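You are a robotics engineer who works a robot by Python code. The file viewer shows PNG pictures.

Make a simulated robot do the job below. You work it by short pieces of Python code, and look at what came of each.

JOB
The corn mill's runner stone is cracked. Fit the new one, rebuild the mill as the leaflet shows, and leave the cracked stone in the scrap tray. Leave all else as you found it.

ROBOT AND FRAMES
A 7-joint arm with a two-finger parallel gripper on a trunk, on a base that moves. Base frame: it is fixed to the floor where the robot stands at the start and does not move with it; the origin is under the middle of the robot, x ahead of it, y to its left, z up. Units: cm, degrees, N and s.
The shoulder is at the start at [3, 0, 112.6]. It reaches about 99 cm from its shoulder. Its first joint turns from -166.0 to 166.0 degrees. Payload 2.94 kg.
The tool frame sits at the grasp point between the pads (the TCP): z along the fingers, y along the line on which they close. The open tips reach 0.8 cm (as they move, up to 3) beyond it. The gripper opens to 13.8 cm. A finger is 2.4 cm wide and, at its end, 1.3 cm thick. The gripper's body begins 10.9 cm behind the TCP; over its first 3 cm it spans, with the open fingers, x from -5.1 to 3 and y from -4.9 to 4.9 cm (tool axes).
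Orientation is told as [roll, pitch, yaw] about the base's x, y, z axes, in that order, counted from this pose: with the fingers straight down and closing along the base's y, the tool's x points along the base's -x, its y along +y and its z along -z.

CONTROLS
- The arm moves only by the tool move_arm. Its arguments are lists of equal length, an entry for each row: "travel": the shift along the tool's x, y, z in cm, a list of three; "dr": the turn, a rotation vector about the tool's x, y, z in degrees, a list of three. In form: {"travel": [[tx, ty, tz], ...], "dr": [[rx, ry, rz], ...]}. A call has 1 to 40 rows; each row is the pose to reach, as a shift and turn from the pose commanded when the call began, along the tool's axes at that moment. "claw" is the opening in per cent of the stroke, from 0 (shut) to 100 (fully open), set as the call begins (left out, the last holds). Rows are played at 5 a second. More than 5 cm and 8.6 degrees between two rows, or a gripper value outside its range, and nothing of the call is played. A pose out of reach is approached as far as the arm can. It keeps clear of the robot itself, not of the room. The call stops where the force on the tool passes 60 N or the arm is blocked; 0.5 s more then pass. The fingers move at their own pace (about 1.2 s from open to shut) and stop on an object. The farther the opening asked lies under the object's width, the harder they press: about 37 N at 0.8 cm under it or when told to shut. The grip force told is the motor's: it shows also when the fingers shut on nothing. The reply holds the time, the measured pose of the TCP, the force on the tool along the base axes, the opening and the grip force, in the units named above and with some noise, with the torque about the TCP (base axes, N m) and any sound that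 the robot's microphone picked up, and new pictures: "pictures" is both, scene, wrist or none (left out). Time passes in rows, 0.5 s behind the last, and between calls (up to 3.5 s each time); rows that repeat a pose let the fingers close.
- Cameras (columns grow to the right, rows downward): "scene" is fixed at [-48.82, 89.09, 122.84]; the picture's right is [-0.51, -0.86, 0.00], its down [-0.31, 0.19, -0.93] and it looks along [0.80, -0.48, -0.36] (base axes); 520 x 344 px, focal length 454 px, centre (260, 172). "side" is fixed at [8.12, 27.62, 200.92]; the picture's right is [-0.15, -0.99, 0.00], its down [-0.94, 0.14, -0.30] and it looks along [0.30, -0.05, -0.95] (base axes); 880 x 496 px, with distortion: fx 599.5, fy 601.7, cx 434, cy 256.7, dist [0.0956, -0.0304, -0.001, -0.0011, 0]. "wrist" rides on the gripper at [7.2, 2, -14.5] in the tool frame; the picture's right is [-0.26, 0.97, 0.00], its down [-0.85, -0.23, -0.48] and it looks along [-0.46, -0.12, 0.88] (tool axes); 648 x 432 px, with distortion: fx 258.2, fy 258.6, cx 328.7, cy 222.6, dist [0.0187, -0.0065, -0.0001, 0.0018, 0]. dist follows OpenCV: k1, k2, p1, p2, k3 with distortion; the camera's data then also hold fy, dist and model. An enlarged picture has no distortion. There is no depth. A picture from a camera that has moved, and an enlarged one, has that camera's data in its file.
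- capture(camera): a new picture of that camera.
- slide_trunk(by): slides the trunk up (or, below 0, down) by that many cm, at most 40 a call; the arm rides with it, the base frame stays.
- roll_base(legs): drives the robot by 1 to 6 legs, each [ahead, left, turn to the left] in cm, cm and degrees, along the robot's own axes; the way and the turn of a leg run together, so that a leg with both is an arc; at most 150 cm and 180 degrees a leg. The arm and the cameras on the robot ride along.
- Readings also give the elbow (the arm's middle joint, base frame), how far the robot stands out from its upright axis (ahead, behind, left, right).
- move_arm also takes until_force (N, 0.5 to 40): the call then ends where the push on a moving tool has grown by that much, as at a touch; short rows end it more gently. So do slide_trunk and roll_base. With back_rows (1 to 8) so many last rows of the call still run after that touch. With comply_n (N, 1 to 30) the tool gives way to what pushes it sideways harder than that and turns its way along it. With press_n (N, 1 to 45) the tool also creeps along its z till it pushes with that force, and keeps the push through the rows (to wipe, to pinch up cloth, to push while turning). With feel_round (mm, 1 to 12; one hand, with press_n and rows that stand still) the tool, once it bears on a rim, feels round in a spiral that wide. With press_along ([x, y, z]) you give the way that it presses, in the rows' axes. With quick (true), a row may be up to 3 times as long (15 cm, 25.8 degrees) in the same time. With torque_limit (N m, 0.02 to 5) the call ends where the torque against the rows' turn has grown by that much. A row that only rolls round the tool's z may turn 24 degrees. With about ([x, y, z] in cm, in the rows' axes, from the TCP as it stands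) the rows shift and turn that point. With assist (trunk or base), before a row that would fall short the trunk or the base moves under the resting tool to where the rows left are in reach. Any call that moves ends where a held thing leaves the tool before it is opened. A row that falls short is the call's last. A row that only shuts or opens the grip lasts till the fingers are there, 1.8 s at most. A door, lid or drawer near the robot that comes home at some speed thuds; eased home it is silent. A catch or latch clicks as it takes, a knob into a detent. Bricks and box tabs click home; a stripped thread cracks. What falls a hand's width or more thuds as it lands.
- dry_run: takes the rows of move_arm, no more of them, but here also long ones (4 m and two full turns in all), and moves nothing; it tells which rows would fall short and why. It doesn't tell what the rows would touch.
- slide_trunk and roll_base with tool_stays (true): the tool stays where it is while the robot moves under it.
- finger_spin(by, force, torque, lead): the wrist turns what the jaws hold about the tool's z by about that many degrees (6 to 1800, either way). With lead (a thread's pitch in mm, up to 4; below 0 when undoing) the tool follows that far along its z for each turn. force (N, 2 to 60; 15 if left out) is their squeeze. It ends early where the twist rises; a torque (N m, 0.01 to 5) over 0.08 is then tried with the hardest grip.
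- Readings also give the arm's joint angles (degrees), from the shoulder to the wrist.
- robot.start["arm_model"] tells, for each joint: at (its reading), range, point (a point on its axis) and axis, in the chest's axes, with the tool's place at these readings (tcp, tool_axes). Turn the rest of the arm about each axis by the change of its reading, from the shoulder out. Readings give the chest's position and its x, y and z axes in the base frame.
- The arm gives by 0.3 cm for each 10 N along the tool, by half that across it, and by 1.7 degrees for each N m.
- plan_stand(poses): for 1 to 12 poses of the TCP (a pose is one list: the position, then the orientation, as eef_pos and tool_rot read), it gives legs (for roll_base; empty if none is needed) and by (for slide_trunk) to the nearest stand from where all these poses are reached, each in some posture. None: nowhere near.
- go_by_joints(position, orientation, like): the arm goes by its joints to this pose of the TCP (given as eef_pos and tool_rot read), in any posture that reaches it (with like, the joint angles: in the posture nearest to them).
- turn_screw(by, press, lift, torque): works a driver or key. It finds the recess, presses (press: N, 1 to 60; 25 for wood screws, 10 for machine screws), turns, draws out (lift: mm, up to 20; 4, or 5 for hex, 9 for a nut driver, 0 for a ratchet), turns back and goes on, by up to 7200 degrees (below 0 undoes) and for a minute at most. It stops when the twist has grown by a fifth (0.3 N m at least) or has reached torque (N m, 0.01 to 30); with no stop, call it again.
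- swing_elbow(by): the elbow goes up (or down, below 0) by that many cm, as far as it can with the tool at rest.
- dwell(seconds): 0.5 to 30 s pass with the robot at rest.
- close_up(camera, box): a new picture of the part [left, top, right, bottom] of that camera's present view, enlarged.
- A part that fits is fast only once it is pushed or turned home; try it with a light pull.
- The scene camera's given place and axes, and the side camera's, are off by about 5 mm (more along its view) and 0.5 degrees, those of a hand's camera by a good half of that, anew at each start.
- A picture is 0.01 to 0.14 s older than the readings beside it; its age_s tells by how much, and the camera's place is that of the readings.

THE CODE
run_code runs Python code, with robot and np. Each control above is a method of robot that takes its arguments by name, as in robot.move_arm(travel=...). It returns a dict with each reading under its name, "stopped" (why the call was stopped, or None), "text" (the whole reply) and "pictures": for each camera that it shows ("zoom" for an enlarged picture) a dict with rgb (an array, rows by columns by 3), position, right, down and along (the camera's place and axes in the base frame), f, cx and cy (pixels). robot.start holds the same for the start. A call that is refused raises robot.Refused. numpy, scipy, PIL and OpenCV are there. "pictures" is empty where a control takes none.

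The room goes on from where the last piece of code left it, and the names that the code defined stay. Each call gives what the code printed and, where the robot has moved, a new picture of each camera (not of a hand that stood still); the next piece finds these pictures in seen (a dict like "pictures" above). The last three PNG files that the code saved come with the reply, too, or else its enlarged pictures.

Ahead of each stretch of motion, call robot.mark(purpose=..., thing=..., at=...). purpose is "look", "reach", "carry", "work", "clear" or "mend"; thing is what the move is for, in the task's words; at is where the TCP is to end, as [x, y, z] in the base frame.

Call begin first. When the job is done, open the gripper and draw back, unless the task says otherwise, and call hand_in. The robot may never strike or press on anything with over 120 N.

Request:
begin()

```text
The code runs in /workdir/runs/start0.
t: 0.0
eef_pos: [39.22, -39.86, 96.07]
tool_rot: [0.0, 0.0, 0.0]
wrist_force: [0.2, 0.6, -0.7]
wrist_torque: [-0.01, -0.02, 0.0]
gripper_width: 13.8
gripper_force: 0.1
joint angles: [53.8, 34.7, 8.6, 90.3, -5.9, 55.4, -43.4]
elbow: [17.13, -18.56, 140.38]
trunk travel left (down, up): [-34.6, 10.8]
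robot x, y, heading: [-0.34, -0.24, 0.0]
stands out: [44.5, 28.3, 28.8, 49.2]
chest position: [-0.01, 0.0, 112.52]
chest axes: [[1.0, 0.0, 0.0], [0.0, 1.0, 0.0], [0.0, 0.0, 1.0]]
at 0 s; pictures: scene, wrist, side
```

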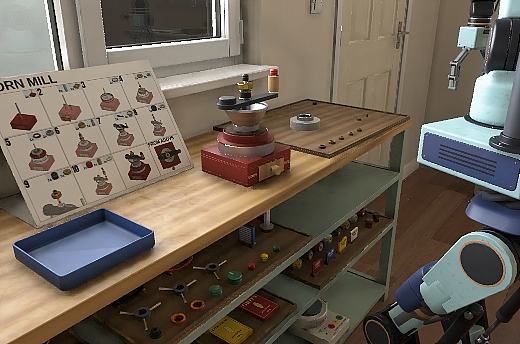

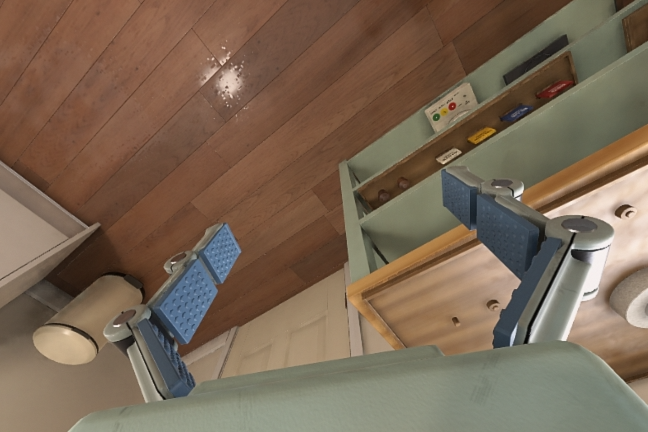

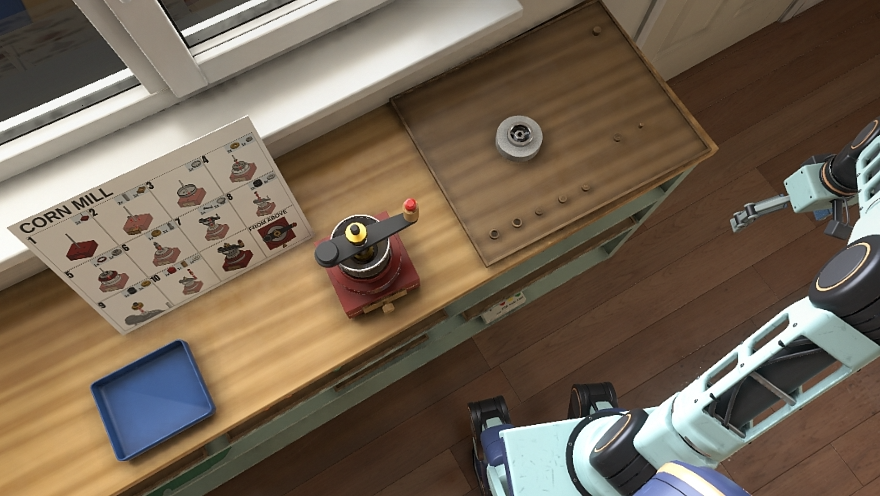

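```python
from PIL import Image
import cv2
print(robot.start.keys())
print(robot.start['arm_model'])
def save(p,name,scale=1):
    im=Image.fromarray(p['rgb'])
    if scale!=1: im=im.resize((int(im.width*scale),int(im.height*scale)),Image.LANCZOS)
    im.save(name)
def zoom(cam,box,name,scale=1):
    r=robot.close_up(camera=cam,box=box)
    p=r['pictures']['zoom']
    save(p,name,scale)
    return p
z1=zoom('side',[0,105,330,345],'a.png')
z2=zoom('scene',[0,55,200,230],'b.png')
z3=zoom('scene',[190,55,300,195],'c.png')
print({k:v for k,v in z1.items() if k!='rgb'},z1['rgb'].shape)
```

```text
dict_keys(['stopped', 'text', 't', 'eef_pos', 'tool_rot', 'wrist_force', 'wrist_torque', 'gripper_width', 'gripper_force', 'joint angles', 'elbow', 'trunk travel left (down, up)', 'robot x, y, heading', 'stands out', 'chest position', 'chest axes', 'pictures', 'arm_model'])
{'at': [53.83, 34.71, 8.56, 90.27, -5.9, 55.45, -43.42], 'range': [[-164.0, 164.0], [-84.0, 118.0], [-147.0, 147.0], [2.0, 147.0], [-164.0, 164.0], [-115.0, 115.0], [-172.0, 172.0]], 'point': [[3.0, 0.0, -14.0], [3.0, 0.0, 0.0], [6.63, -4.97, 8.88], [17.15, -18.49, 27.67], [25.01, -26.42, 24.12], [39.26, -39.89, 10.62], [39.26, -39.89, 3.62]], 'axis': [[0.0, 0.0, -1.0], [0.8072, 0.5903, 0.0], [0.3361, -0.4597, 0.822], [0.726, 0.6824, 0.0848], [0.5983, -0.5661, -0.567], [0.6873, 0.7264, 0.0001], [0.0001, -0.0001, -1.0]], 'slides': [False, False, False, False, False, False, False], 'tcp': [39.26, -39.89, -16.58], 'tool_axes': [[-1.0, -0.0001, -0.0001], [-0.0001, 1.0, -0.0001], [0.0001, -0.0001, -1.0]]}
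{'position': array([  8.12,  27.62, 200.92]), 'right': array([-0.1505, -0.9886,  0.    ]), 'down': array([-0.943 ,  0.1435, -0.3001]), 'along': array([ 0.2967, -0.0452, -0.9539]), 'f': 1257.0, 'cx': 933.1, 'cy': 313.7, 'age_s': 0.062} (497, 880, 3)
at 0 s; pictures: a.png, b.png, c.png
```

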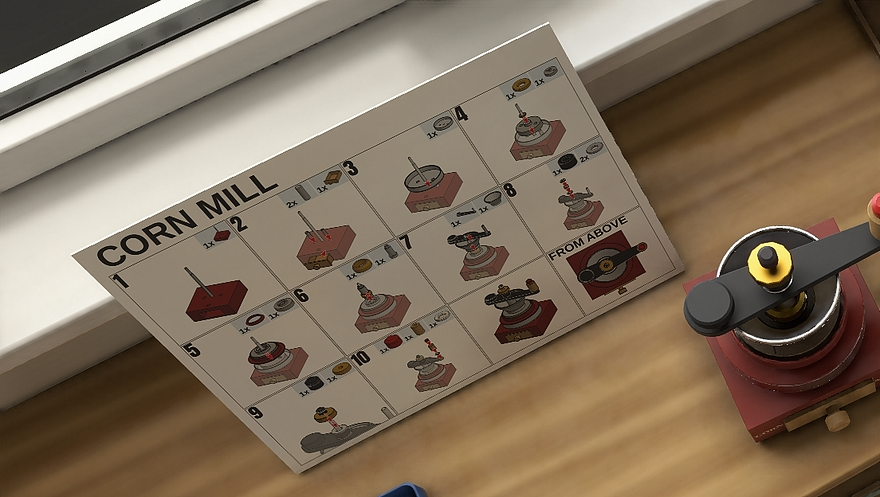

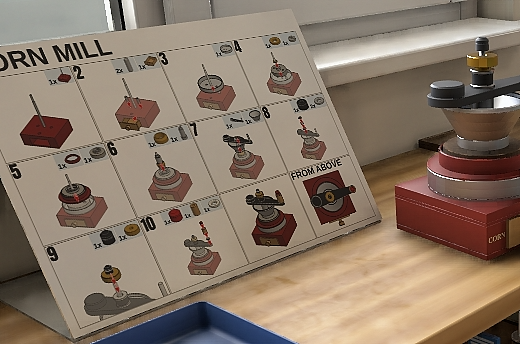

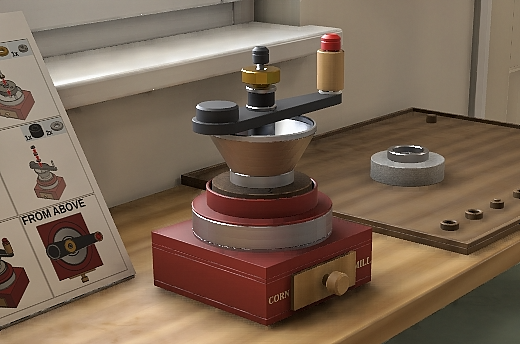

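```python
def ray(p,u,v):
    if 'dist' in p and p.get('dist') is not None:
        K=np.array([[p['f'],0,p['cx']],[0,p.get('fy',p['f']),p['cy']],[0,0,1]])
        x,y=cv2.undistortPoints(np.array([[[u,v]]],float),K,np.array(p['dist'],float))[0,0]
    else:
        x=(u-p['cx'])/p['f']; y=(v-p['cy'])/p['f']
    d=np.array(p['right'])*x+np.array(p['down'])*y+np.array(p['along'])
    return np.array(p['position'],float),d/np.linalg.norm(d)
def proj(p,P):
    P=np.atleast_2d(np.array(P,float))-np.array(p['position'])
    M=np.array([p['right'],p['down'],p['along']])
    c=P@np.linalg.inv(M)
    if 'dist' in p and p.get('dist') is not None:
        K=np.array([[p['f'],0,p['cx']],[0,p.get('fy',p['f']),p['cy']],[0,0,1]])
        return cv2.projectPoints(c,np.zeros(3),np.zeros(3),K,np.array(p['dist'],float))[0][:,0].squeeze()
    return np.stack([p['cx']+p['f']*c[:,0]/c[:,2],p['cy']+p['f']*c[:,1]/c[:,2]],1).squeeze()
def onz(p,u,v,z):
    o,d=ray(p,u,v); return o+d*(z-o[2])/d[2]
def tri(*obs):
    A=np.zeros((3,3));b=np.zeros(3);R=[]
    for p,u,v in obs:
        o,d=ray(p,u,v);M=np.eye(3)-np.outer(d,d);A+=M;b+=M@o;R.append((o,M))
    X=np.linalg.solve(A,b)
    return X,[round(float(np.linalg.norm(M@(X-o))),2) for o,M in R]
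np.set_printoptions(precision=2,suppress=True)
S0=robot.start['pictures']
print({k:v for k,v in S0['side'].items() if k!='rgb'})
TR=tri((z1,548,23),(z2,291,9));BR=tri((z1,684,270),(z2,381,219));BL=tri((z1,300,472),(z2,77,340))
print(TR,BR,BL)
def rectify(p,O,U,V,u0,u1,v0,v1,W,H):
    uu,vv=np.meshgrid(np.linspace(u0,u1,W),np.linspace(v0,v1,H))
    P=O+uu[...,None]*U+vv[...,None]*V
    q=proj(p,P.reshape(-1,3)).reshape(H,W,2).astype(np.float32)
    return cv2.remap(p['rgb'],q[...,0],q[...,1],cv2.INTER_CUBIC)
LU=BR[0]-BL[0];LV=BR[0]-TR[0];LO=TR[0]-LU
print(np.linalg.norm(LU),np.linalg.norm(LV))
def panel(cam,i,j,W=800):
    u0,u1=0.01+0.24*i,0.27+0.24*i; v0,v1=0.13+0.275*j,0.45+0.275*j
    C=[LO+u*LU+v*LV for u in(u0,u1) for v in(v0,v1)]
    q=proj(S0[cam],C)
    box=[float(max(0,q[:,0].min())),float(q[:,1].min()),float(q[:,0].max()),float(q[:,1].max())]
    p=robot.close_up(camera=cam,box=box)['pictures']['zoom']
    H=int(W*(v1-v0)*np.linalg.norm(LV)/((u1-u0)*np.linalg.norm(LU)))
    return rectify(p,LO,LU,LV,u0,u1,v0,v1,W,H)
for j in range(3):
    ims=[np.hstack([panel('scene',i,j,640) for i in (2*k,2*k+1)]) for k in range(2)]
    Image.fromarray(np.clip(np.vstack(ims)*1.5,0,255).astype(np.uint8)).save(f'r{j}.png')
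```

```text
{'position': array([  8.12,  27.62, 200.92]), 'right': array([-0.15, -0.99,  0.  ]), 'down': array([-0.94,  0.14, -0.3 ]), 'along': array([ 0.3 , -0.05, -0.95]), 'f': 599.5, 'cx': 434.0, 'cy': 256.7, 'fy': 601.7, 'dist': array([ 0.1 , -0.03, -0.  , -0.  ,  0.  ]), 'model': 'radial', 'age_s': 0.062}
(array([ 67.85,  51.97, 107.3 ]), [0.62, 0.62]) (array([53.99, 46.65, 81.46]), [0.66, 0.66]) (array([39.02, 85.18, 81.04]), [0.61, 0.61])
41.338734126673224 29.803986960546016
at 0 s; pictures: r0.png, r1.png, r2.png
```

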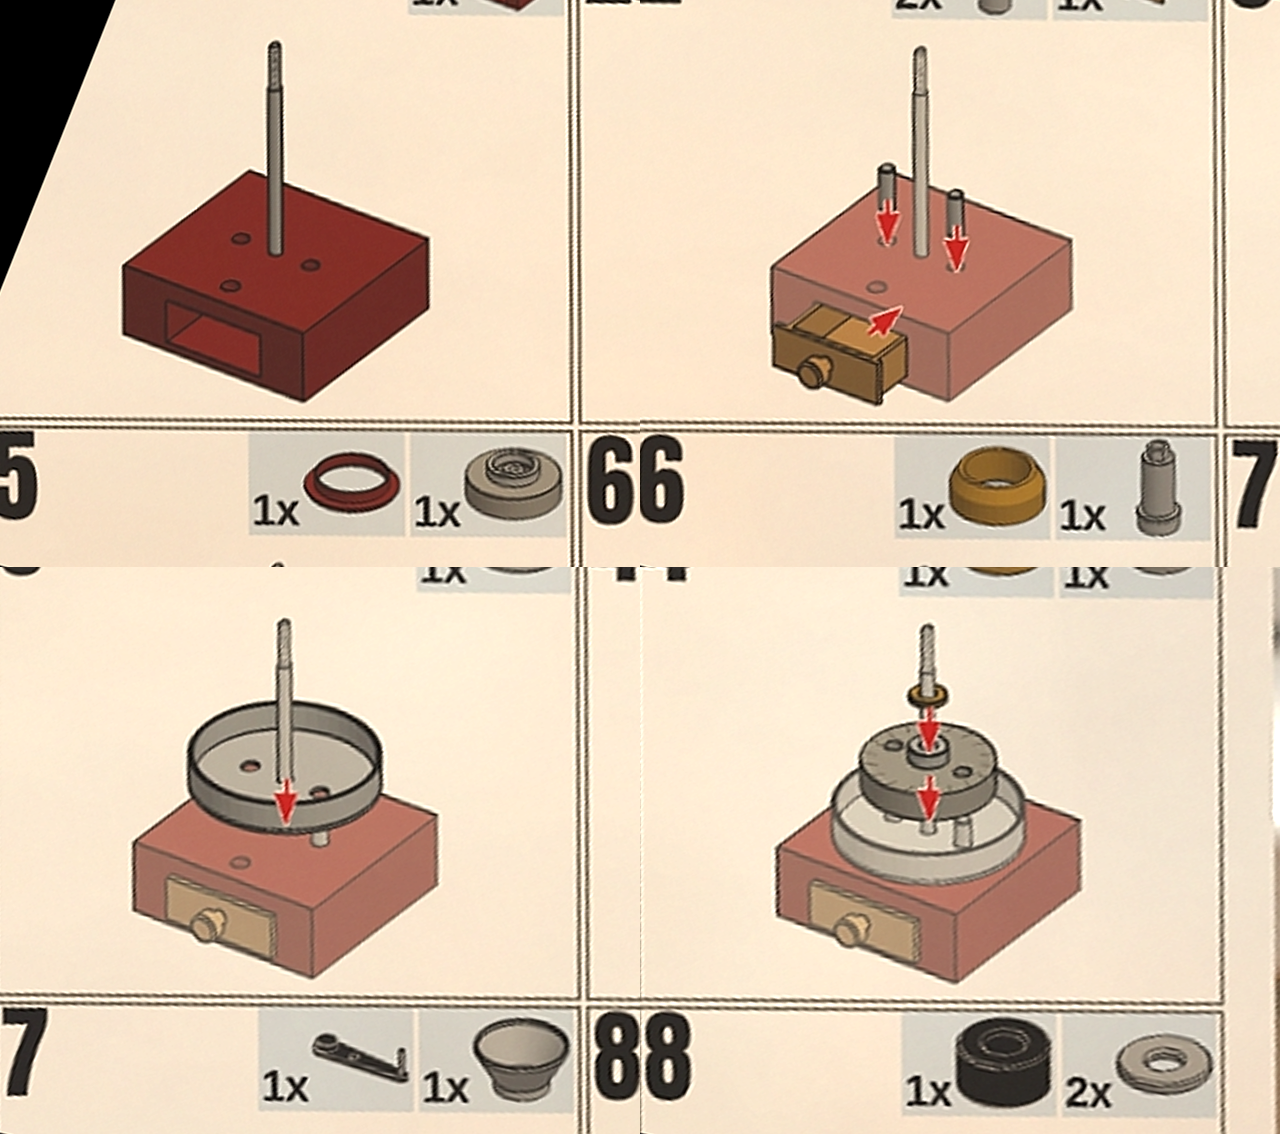

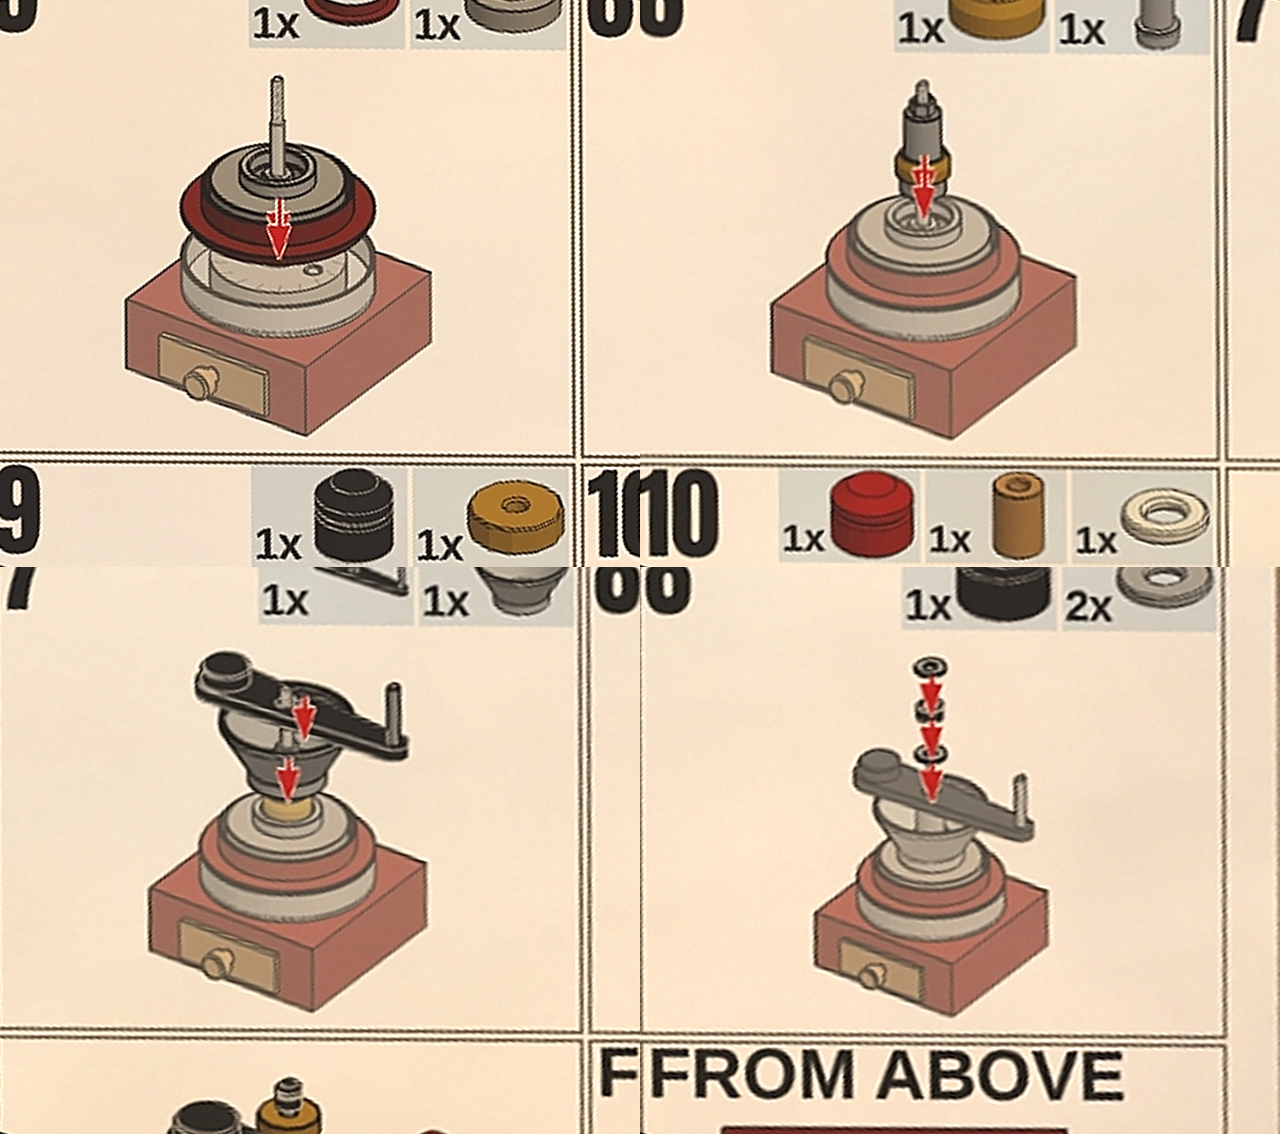

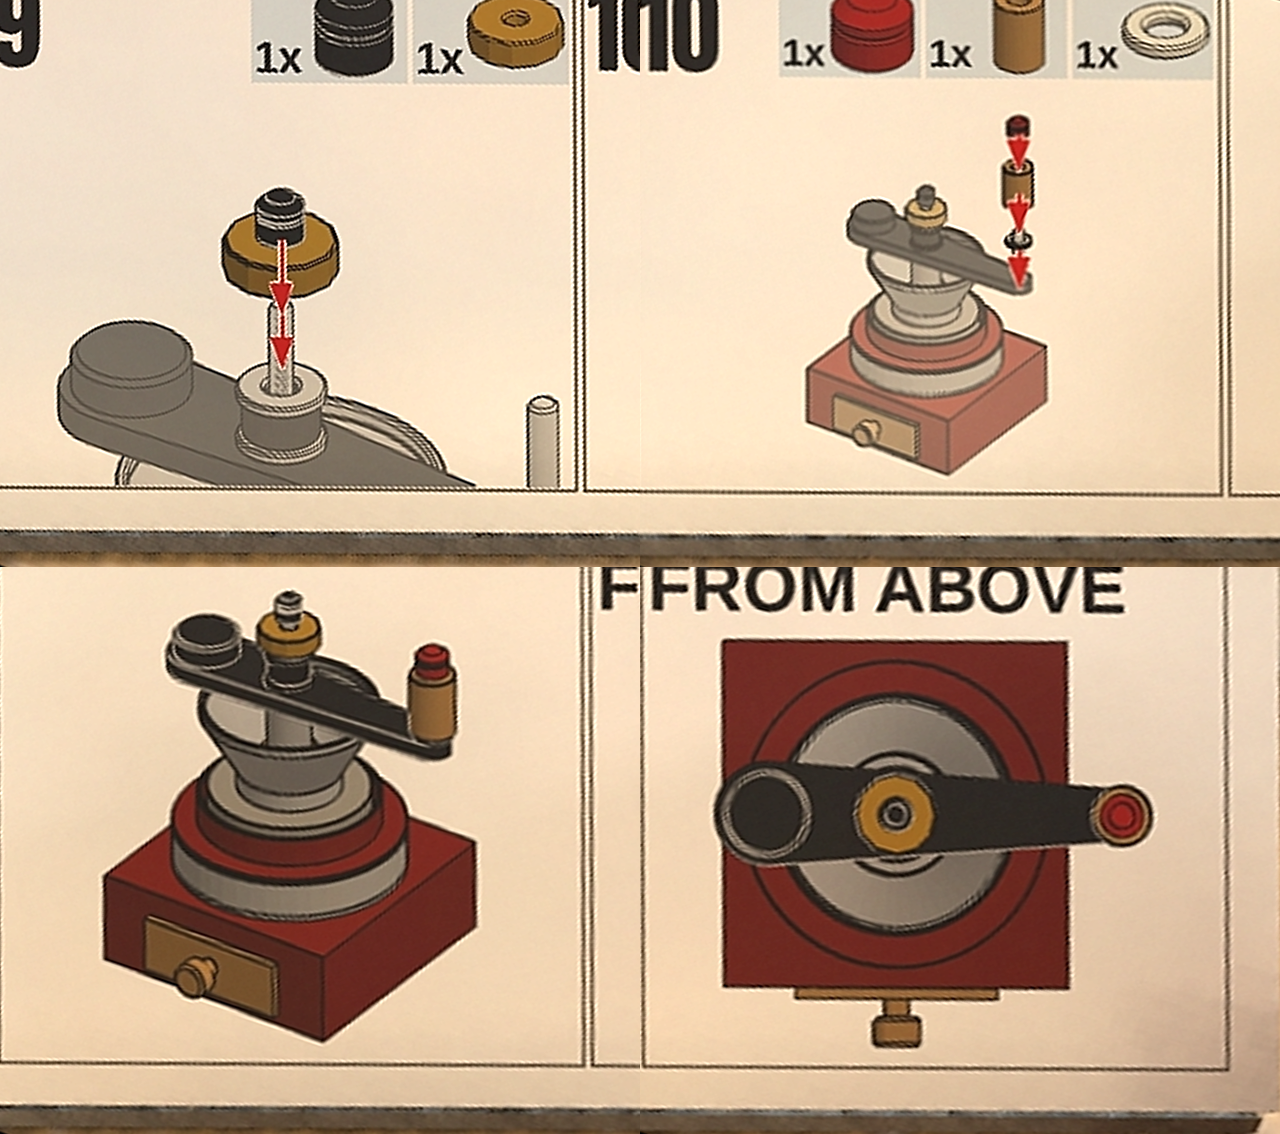

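```python
m_sc=zoom('scene',[205,62,292,119],'a.png',2.5)
m_si=zoom('side',[300,192,447,275],'b.png',1.5)
m_sc2=zoom('scene',[205,105,292,162],'c.png',2.5)
```

```text
at 0 s; pictures: a.png, b.png, c.png
```

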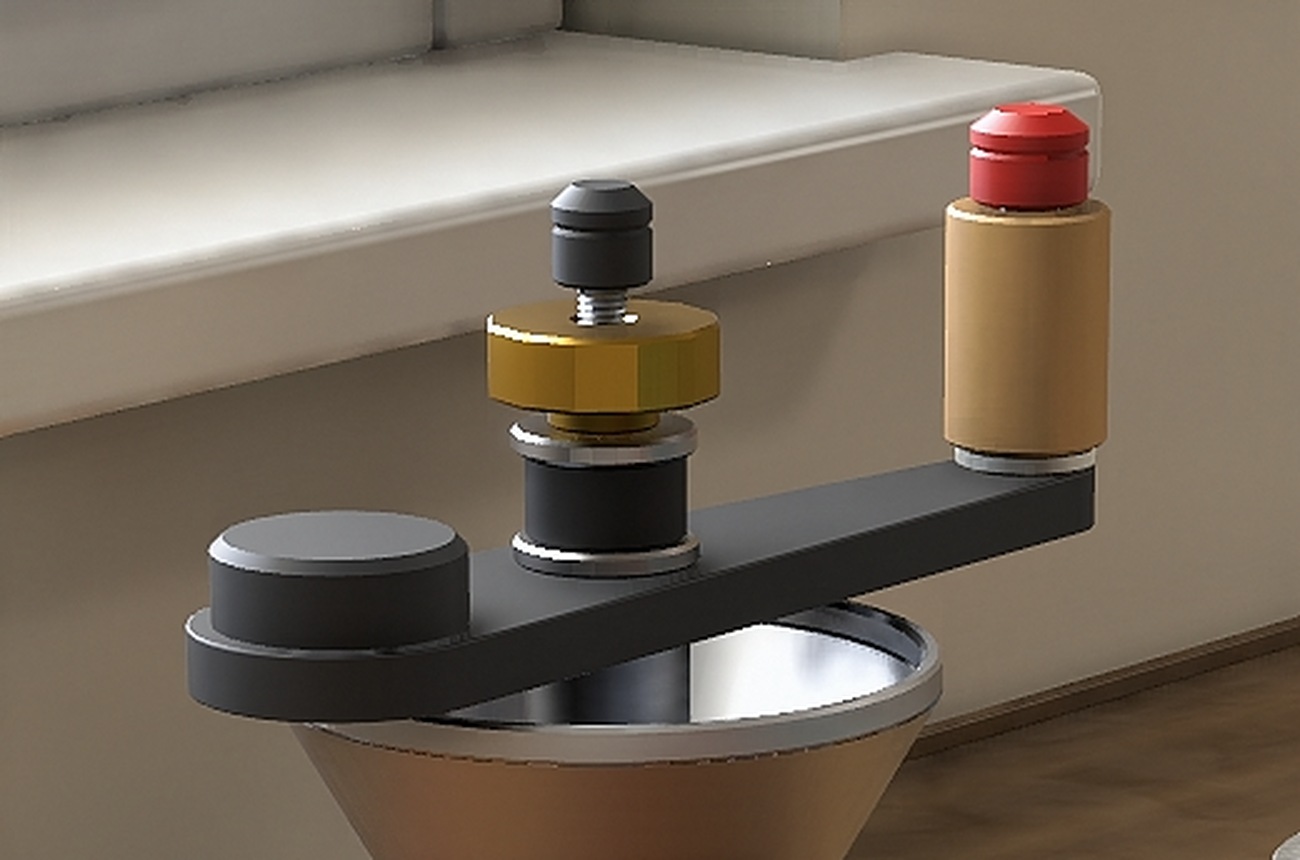

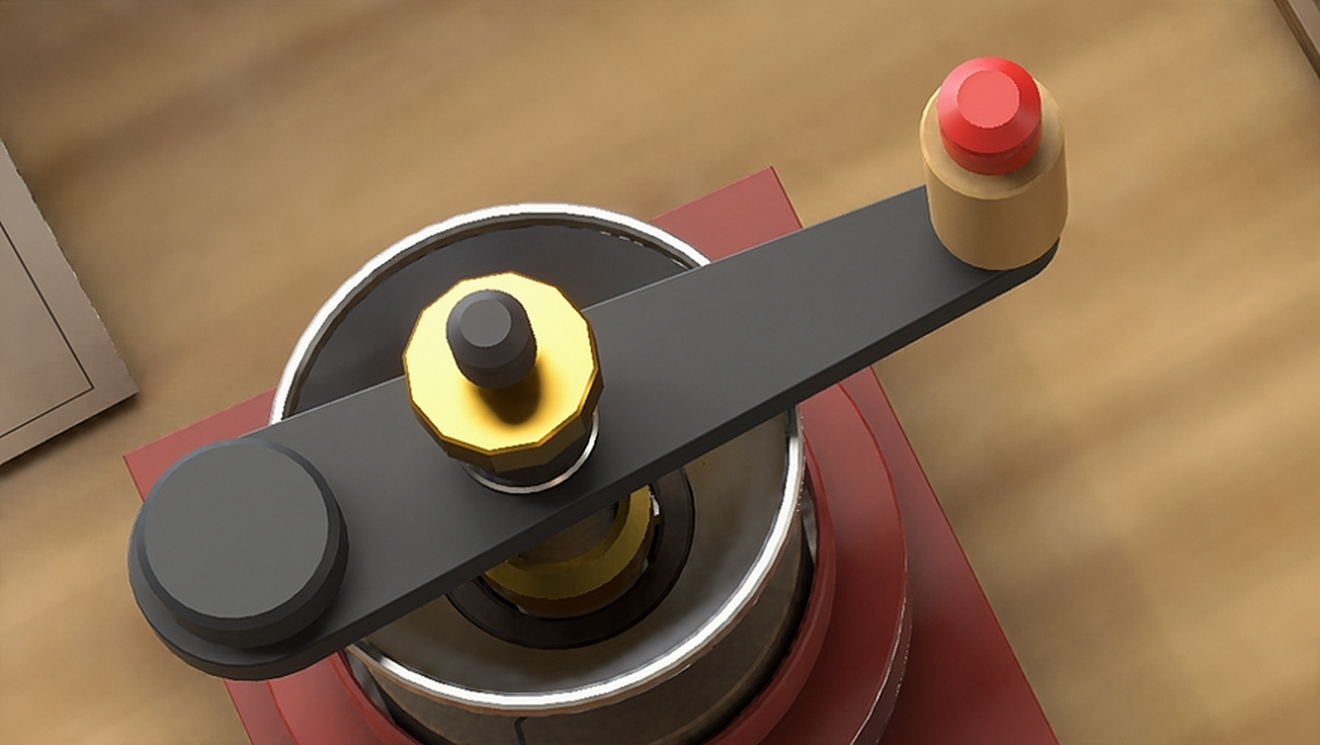

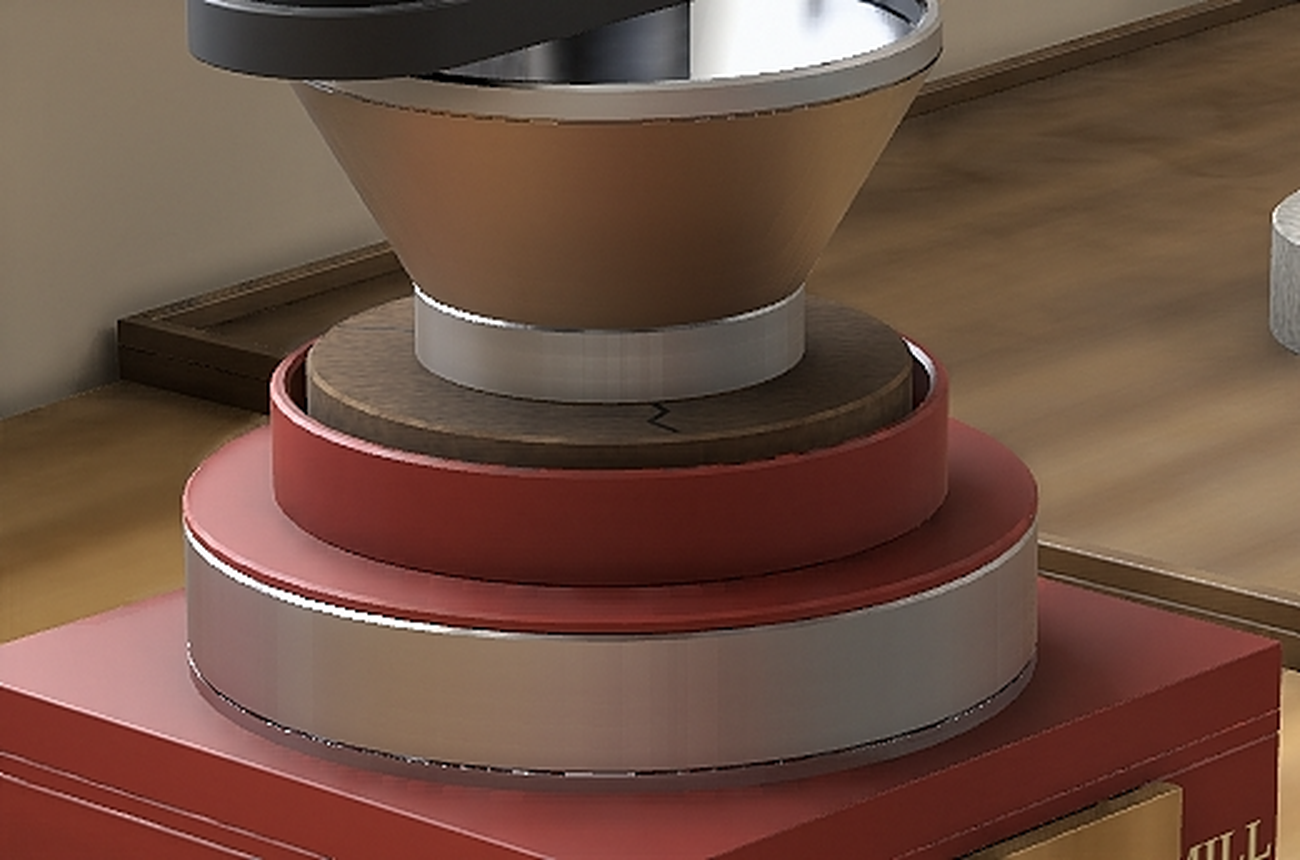

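```python
b_si=zoom('side',[470,170,617,253],'a.png',1.5)
b_si2=zoom('side',[490,95,660,190],'b.png',1.5)
b_sc=zoom('scene',[282,95,382,161],'c.png',2.5)
```

```text
at 0 s; pictures: a.png, b.png, c.png
```

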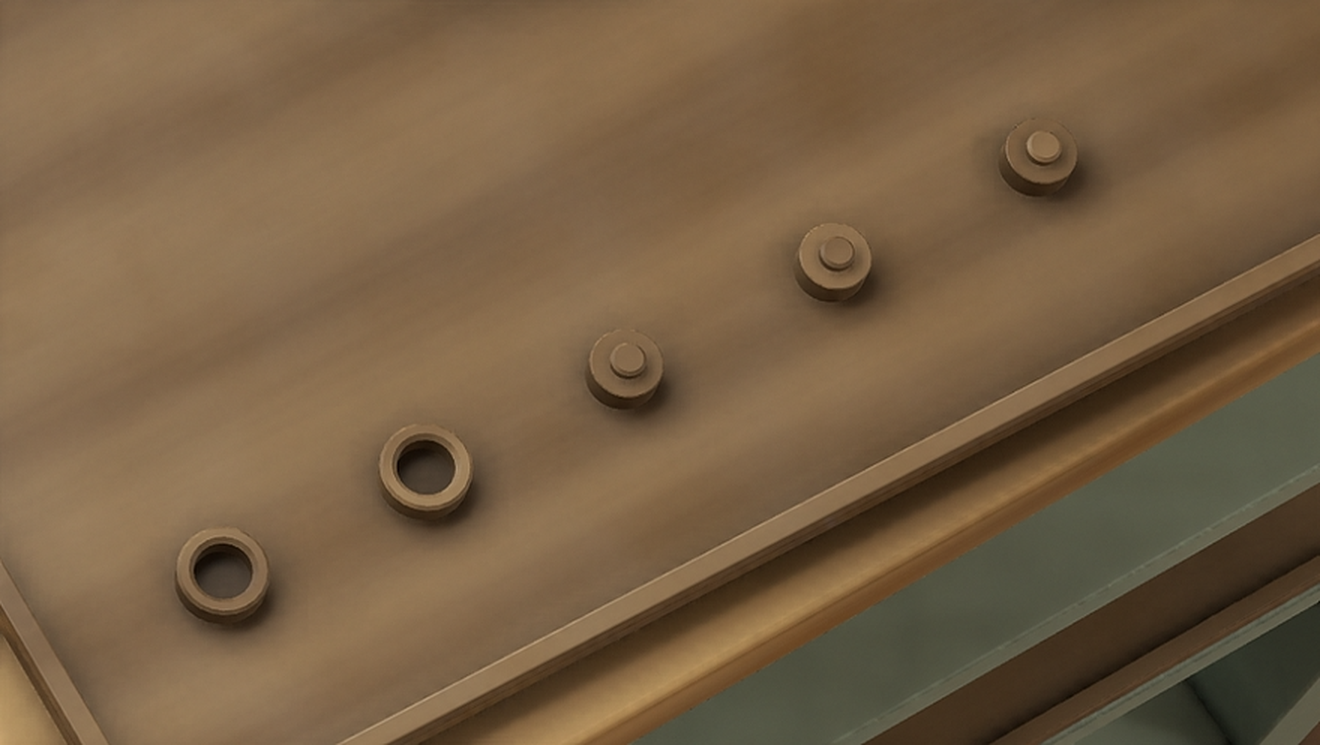

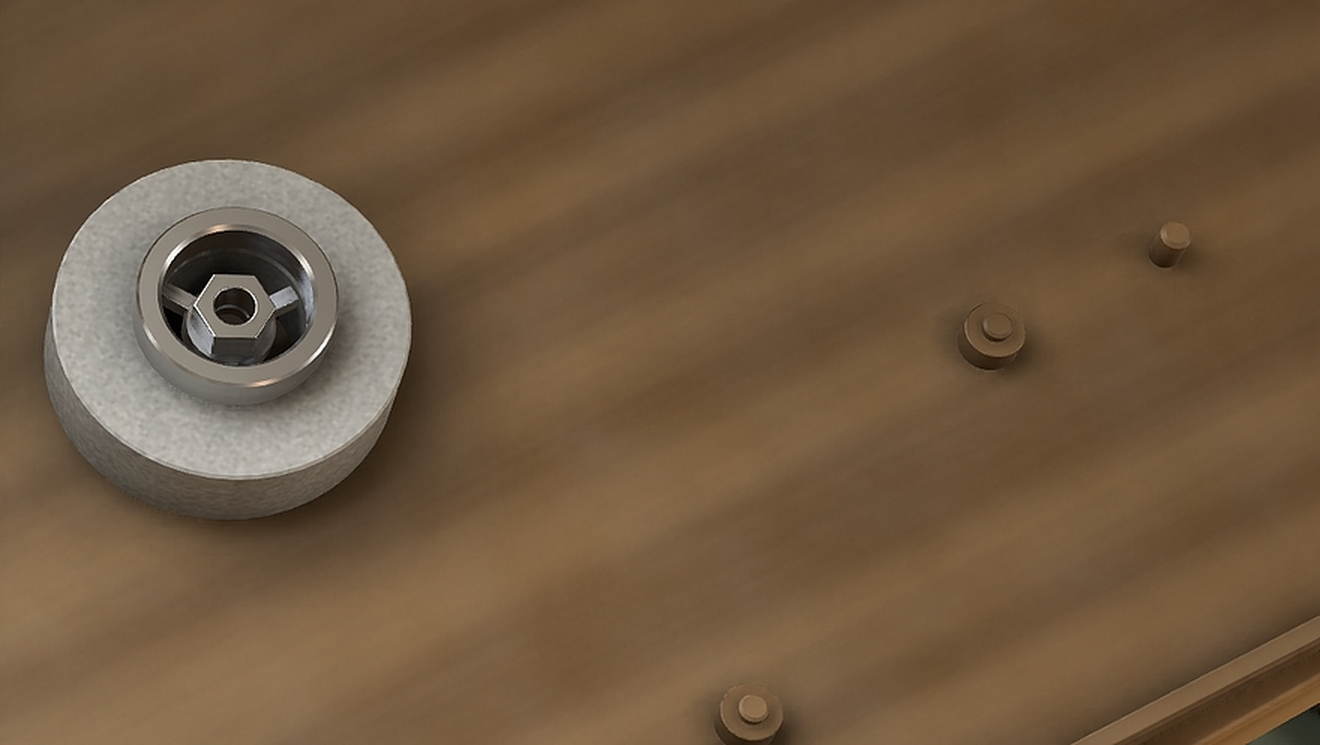

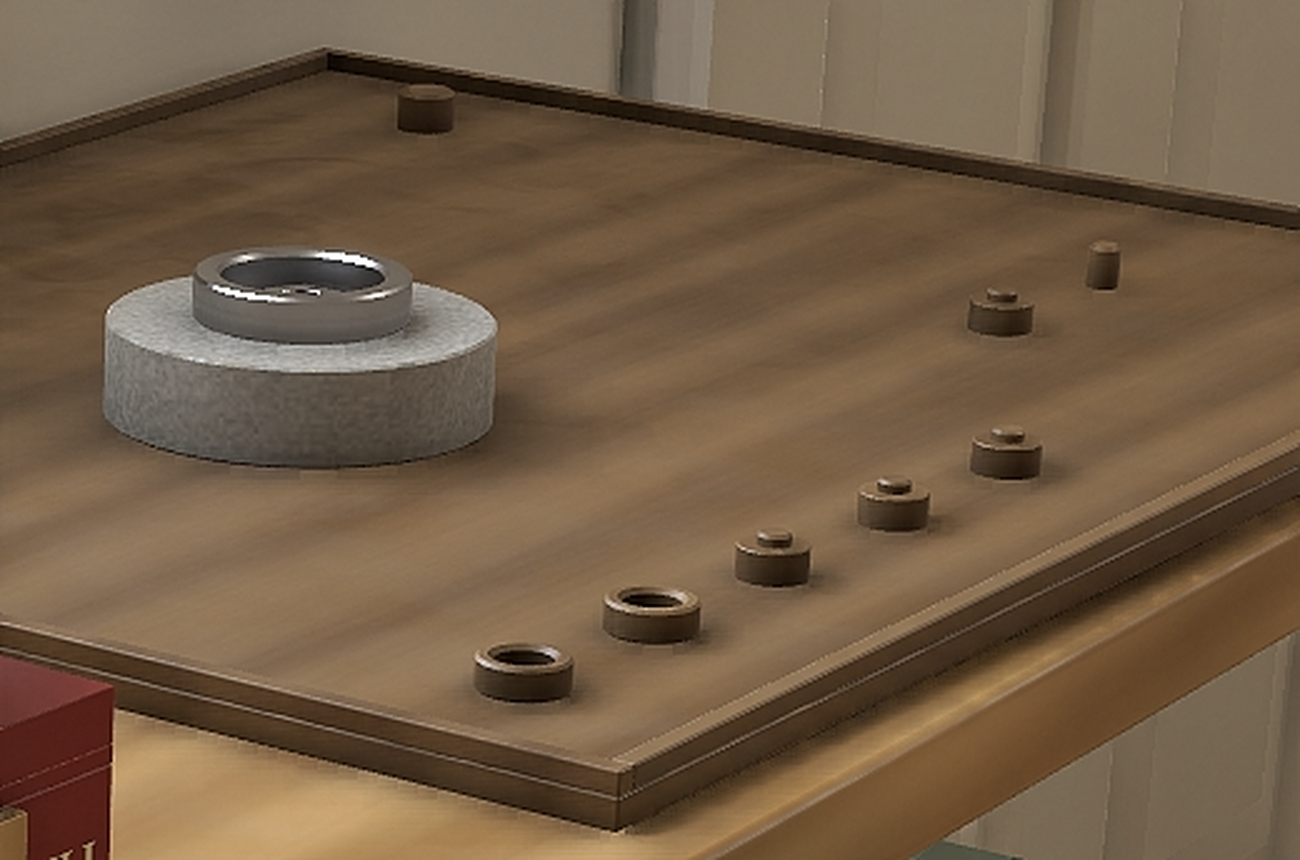

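```python
def panel(cam,i,j,W=800):
    u0,u1=0.01+0.24*i,0.27+0.24*i; v0,v1=0.07+0.29*j,0.39+0.29*j
    C=[LO+u*LU+v*LV for u in(u0,u1) for v in(v0,v1)]
    q=proj(S0[cam],C)
    box=[float(max(0,q[:,0].min())),float(q[:,1].min()),float(q[:,0].max()),float(q[:,1].max())]
    H=int(W*(v1-v0)*np.linalg.norm(LV)/((u1-u0)*np.linalg.norm(LU)))
    acc=[]
    for k in range(3):
        p=robot.close_up(camera=cam,box=[b+0.37*k for b in box])['pictures']['zoom']
        acc.append(rectify(p,LO,LU,LV,u0,u1,v0,v1,W,H).astype(float))
    return np.mean(acc,0)
def sv(a,n,g=1.5): Image.fromarray(np.clip(a*g,0,255).astype(np.uint8)).save(n)
sv(np.hstack([panel('side',3,0),panel('side',0,1)]),'a.png',1.8)
sv(np.hstack([panel('side',1,1),panel('side',2,1)]),'b.png',1.8)
sv(np.hstack([panel('scene',1,1),panel('scene',2,1)]),'c.png',1.5)
```

```text
at 0 s; pictures: a.png, b.png, c.png
```

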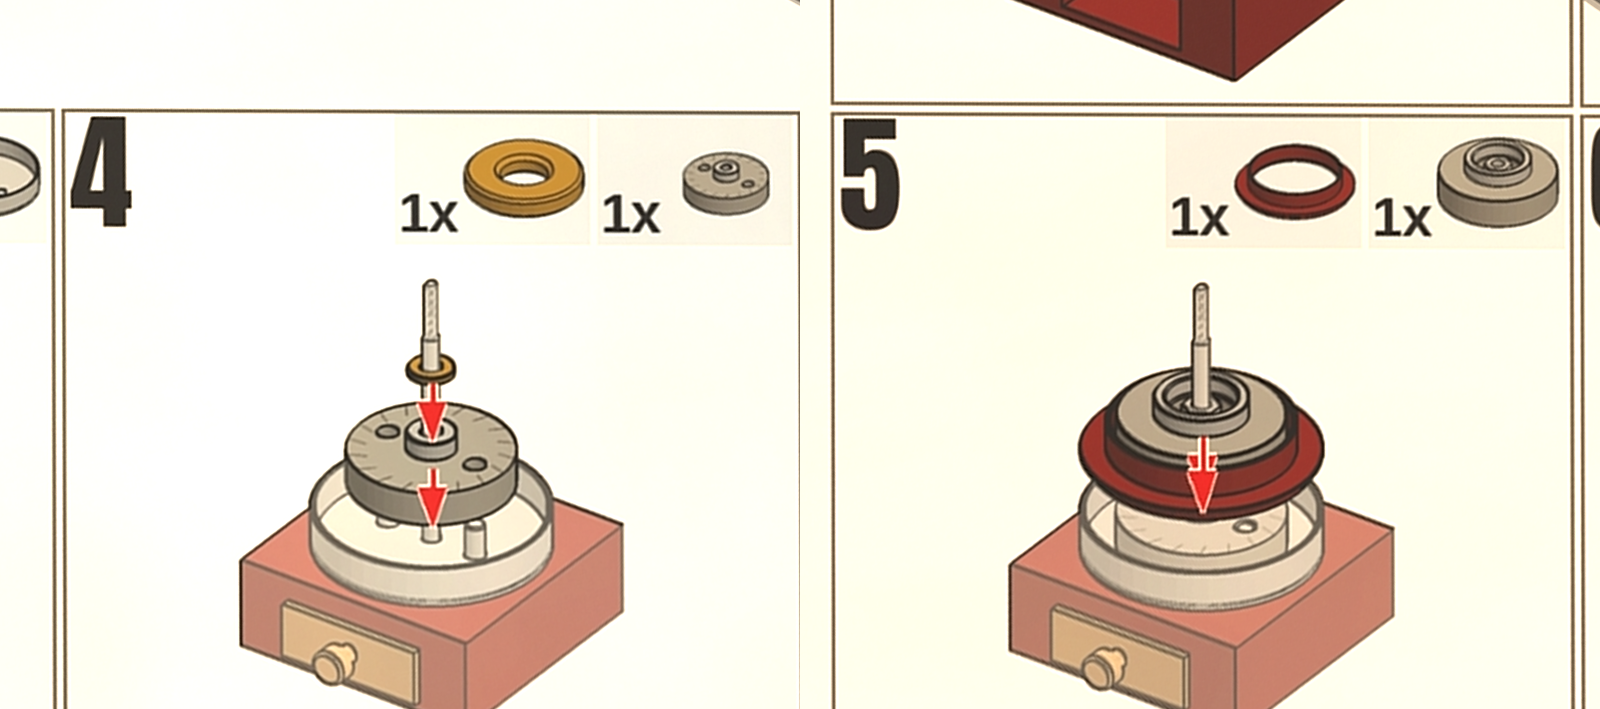

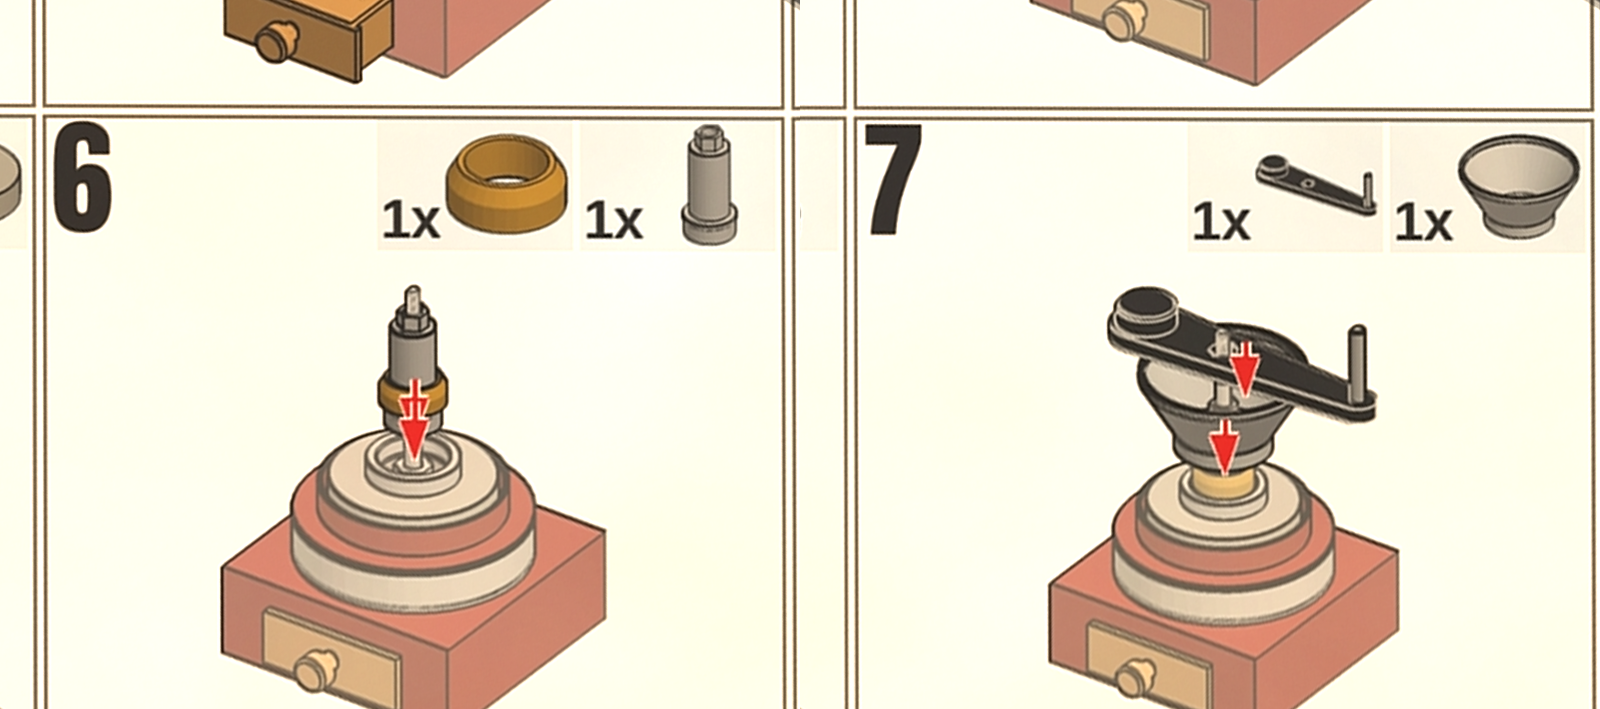

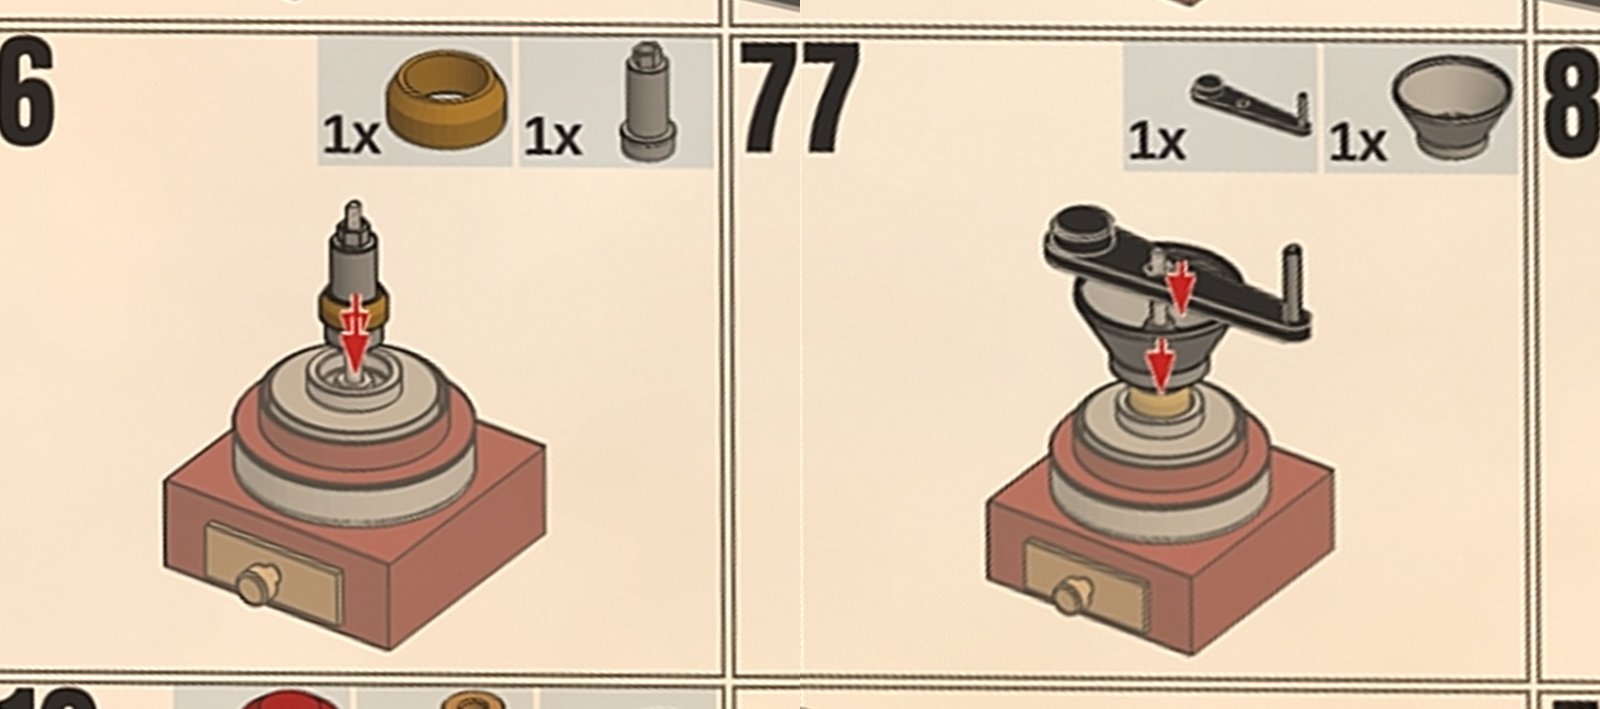

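```python
def O(p,u,v,s=1): return (p,(u+.5)/s-.5,(v+.5)/s-.5)
pts={
'cap':(O(m_sc,602,185,2.5),O(m_si,487,324,1.5)),
'red':(O(m_sc,1030,108,2.5),O(m_si,988,98,1.5)),
'cw':(O(m_sc,339,535,2.5),O(m_si,236,529,1.5)),
'cup1':(O(b_sc,524,657,2.5),O(b_si,223,570,1.5)),
'cup2':(O(b_sc,652,600,2.5),O(b_si,426,466,1.5)),
'p1':(O(b_sc,774,533,2.5),O(b_si,628,358,1.5)),
'p2':(O(b_sc,894,481,2.5),O(b_si,838,251,1.5)),
'p3':(O(b_sc,1008,431,2.5),O(b_si,1043,145,1.5)),
'p4':(O(b_sc,1002,291,2.5),O(b_si2,997,325,1.5)),
'p5':(O(b_sc,1104,245,2.5),O(b_si2,1175,235,1.5)),
'stone':(O(b_sc,302,272,2.5),O(b_si2,237,296,1.5)),
}
for k,v in pts.items(): print(k,*tri(*v))
t1=zoom('side',[290,235,437,325],'a.png',1.5)
t2=zoom('scene',[195,130,297,197],'b.png',2.5)
t3=zoom('side',[715,140,862,240],'c.png',1.5)
```

```text
cap [ 45.17  36.1  105.51] [0.57, 0.57]
red [ 48.26  26.13 105.58] [0.55, 0.55]
cw [ 43.45  41.78 100.87] [0.55, 0.55]
cup1 [48.43  9.15 82.58] [0.57, 0.57]
cup2 [50.26  4.01 82.59] [0.58, 0.58]
p1 [52.08 -1.12 82.93] [0.57, 0.57]
p2 [54.01 -6.56 82.91] [0.59, 0.59]
p3 [ 55.93 -11.96  82.93] [0.57, 0.57]
p4 [ 66.27 -21.27  83.  ] [0.61, 0.61]
p5 [ 68.2  -26.81  83.16] [0.62, 0.62]
stone [68.95  0.23 85.69] [0.64, 0.64]
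at 0 s; pictures: a.png, b.png, c.png
```

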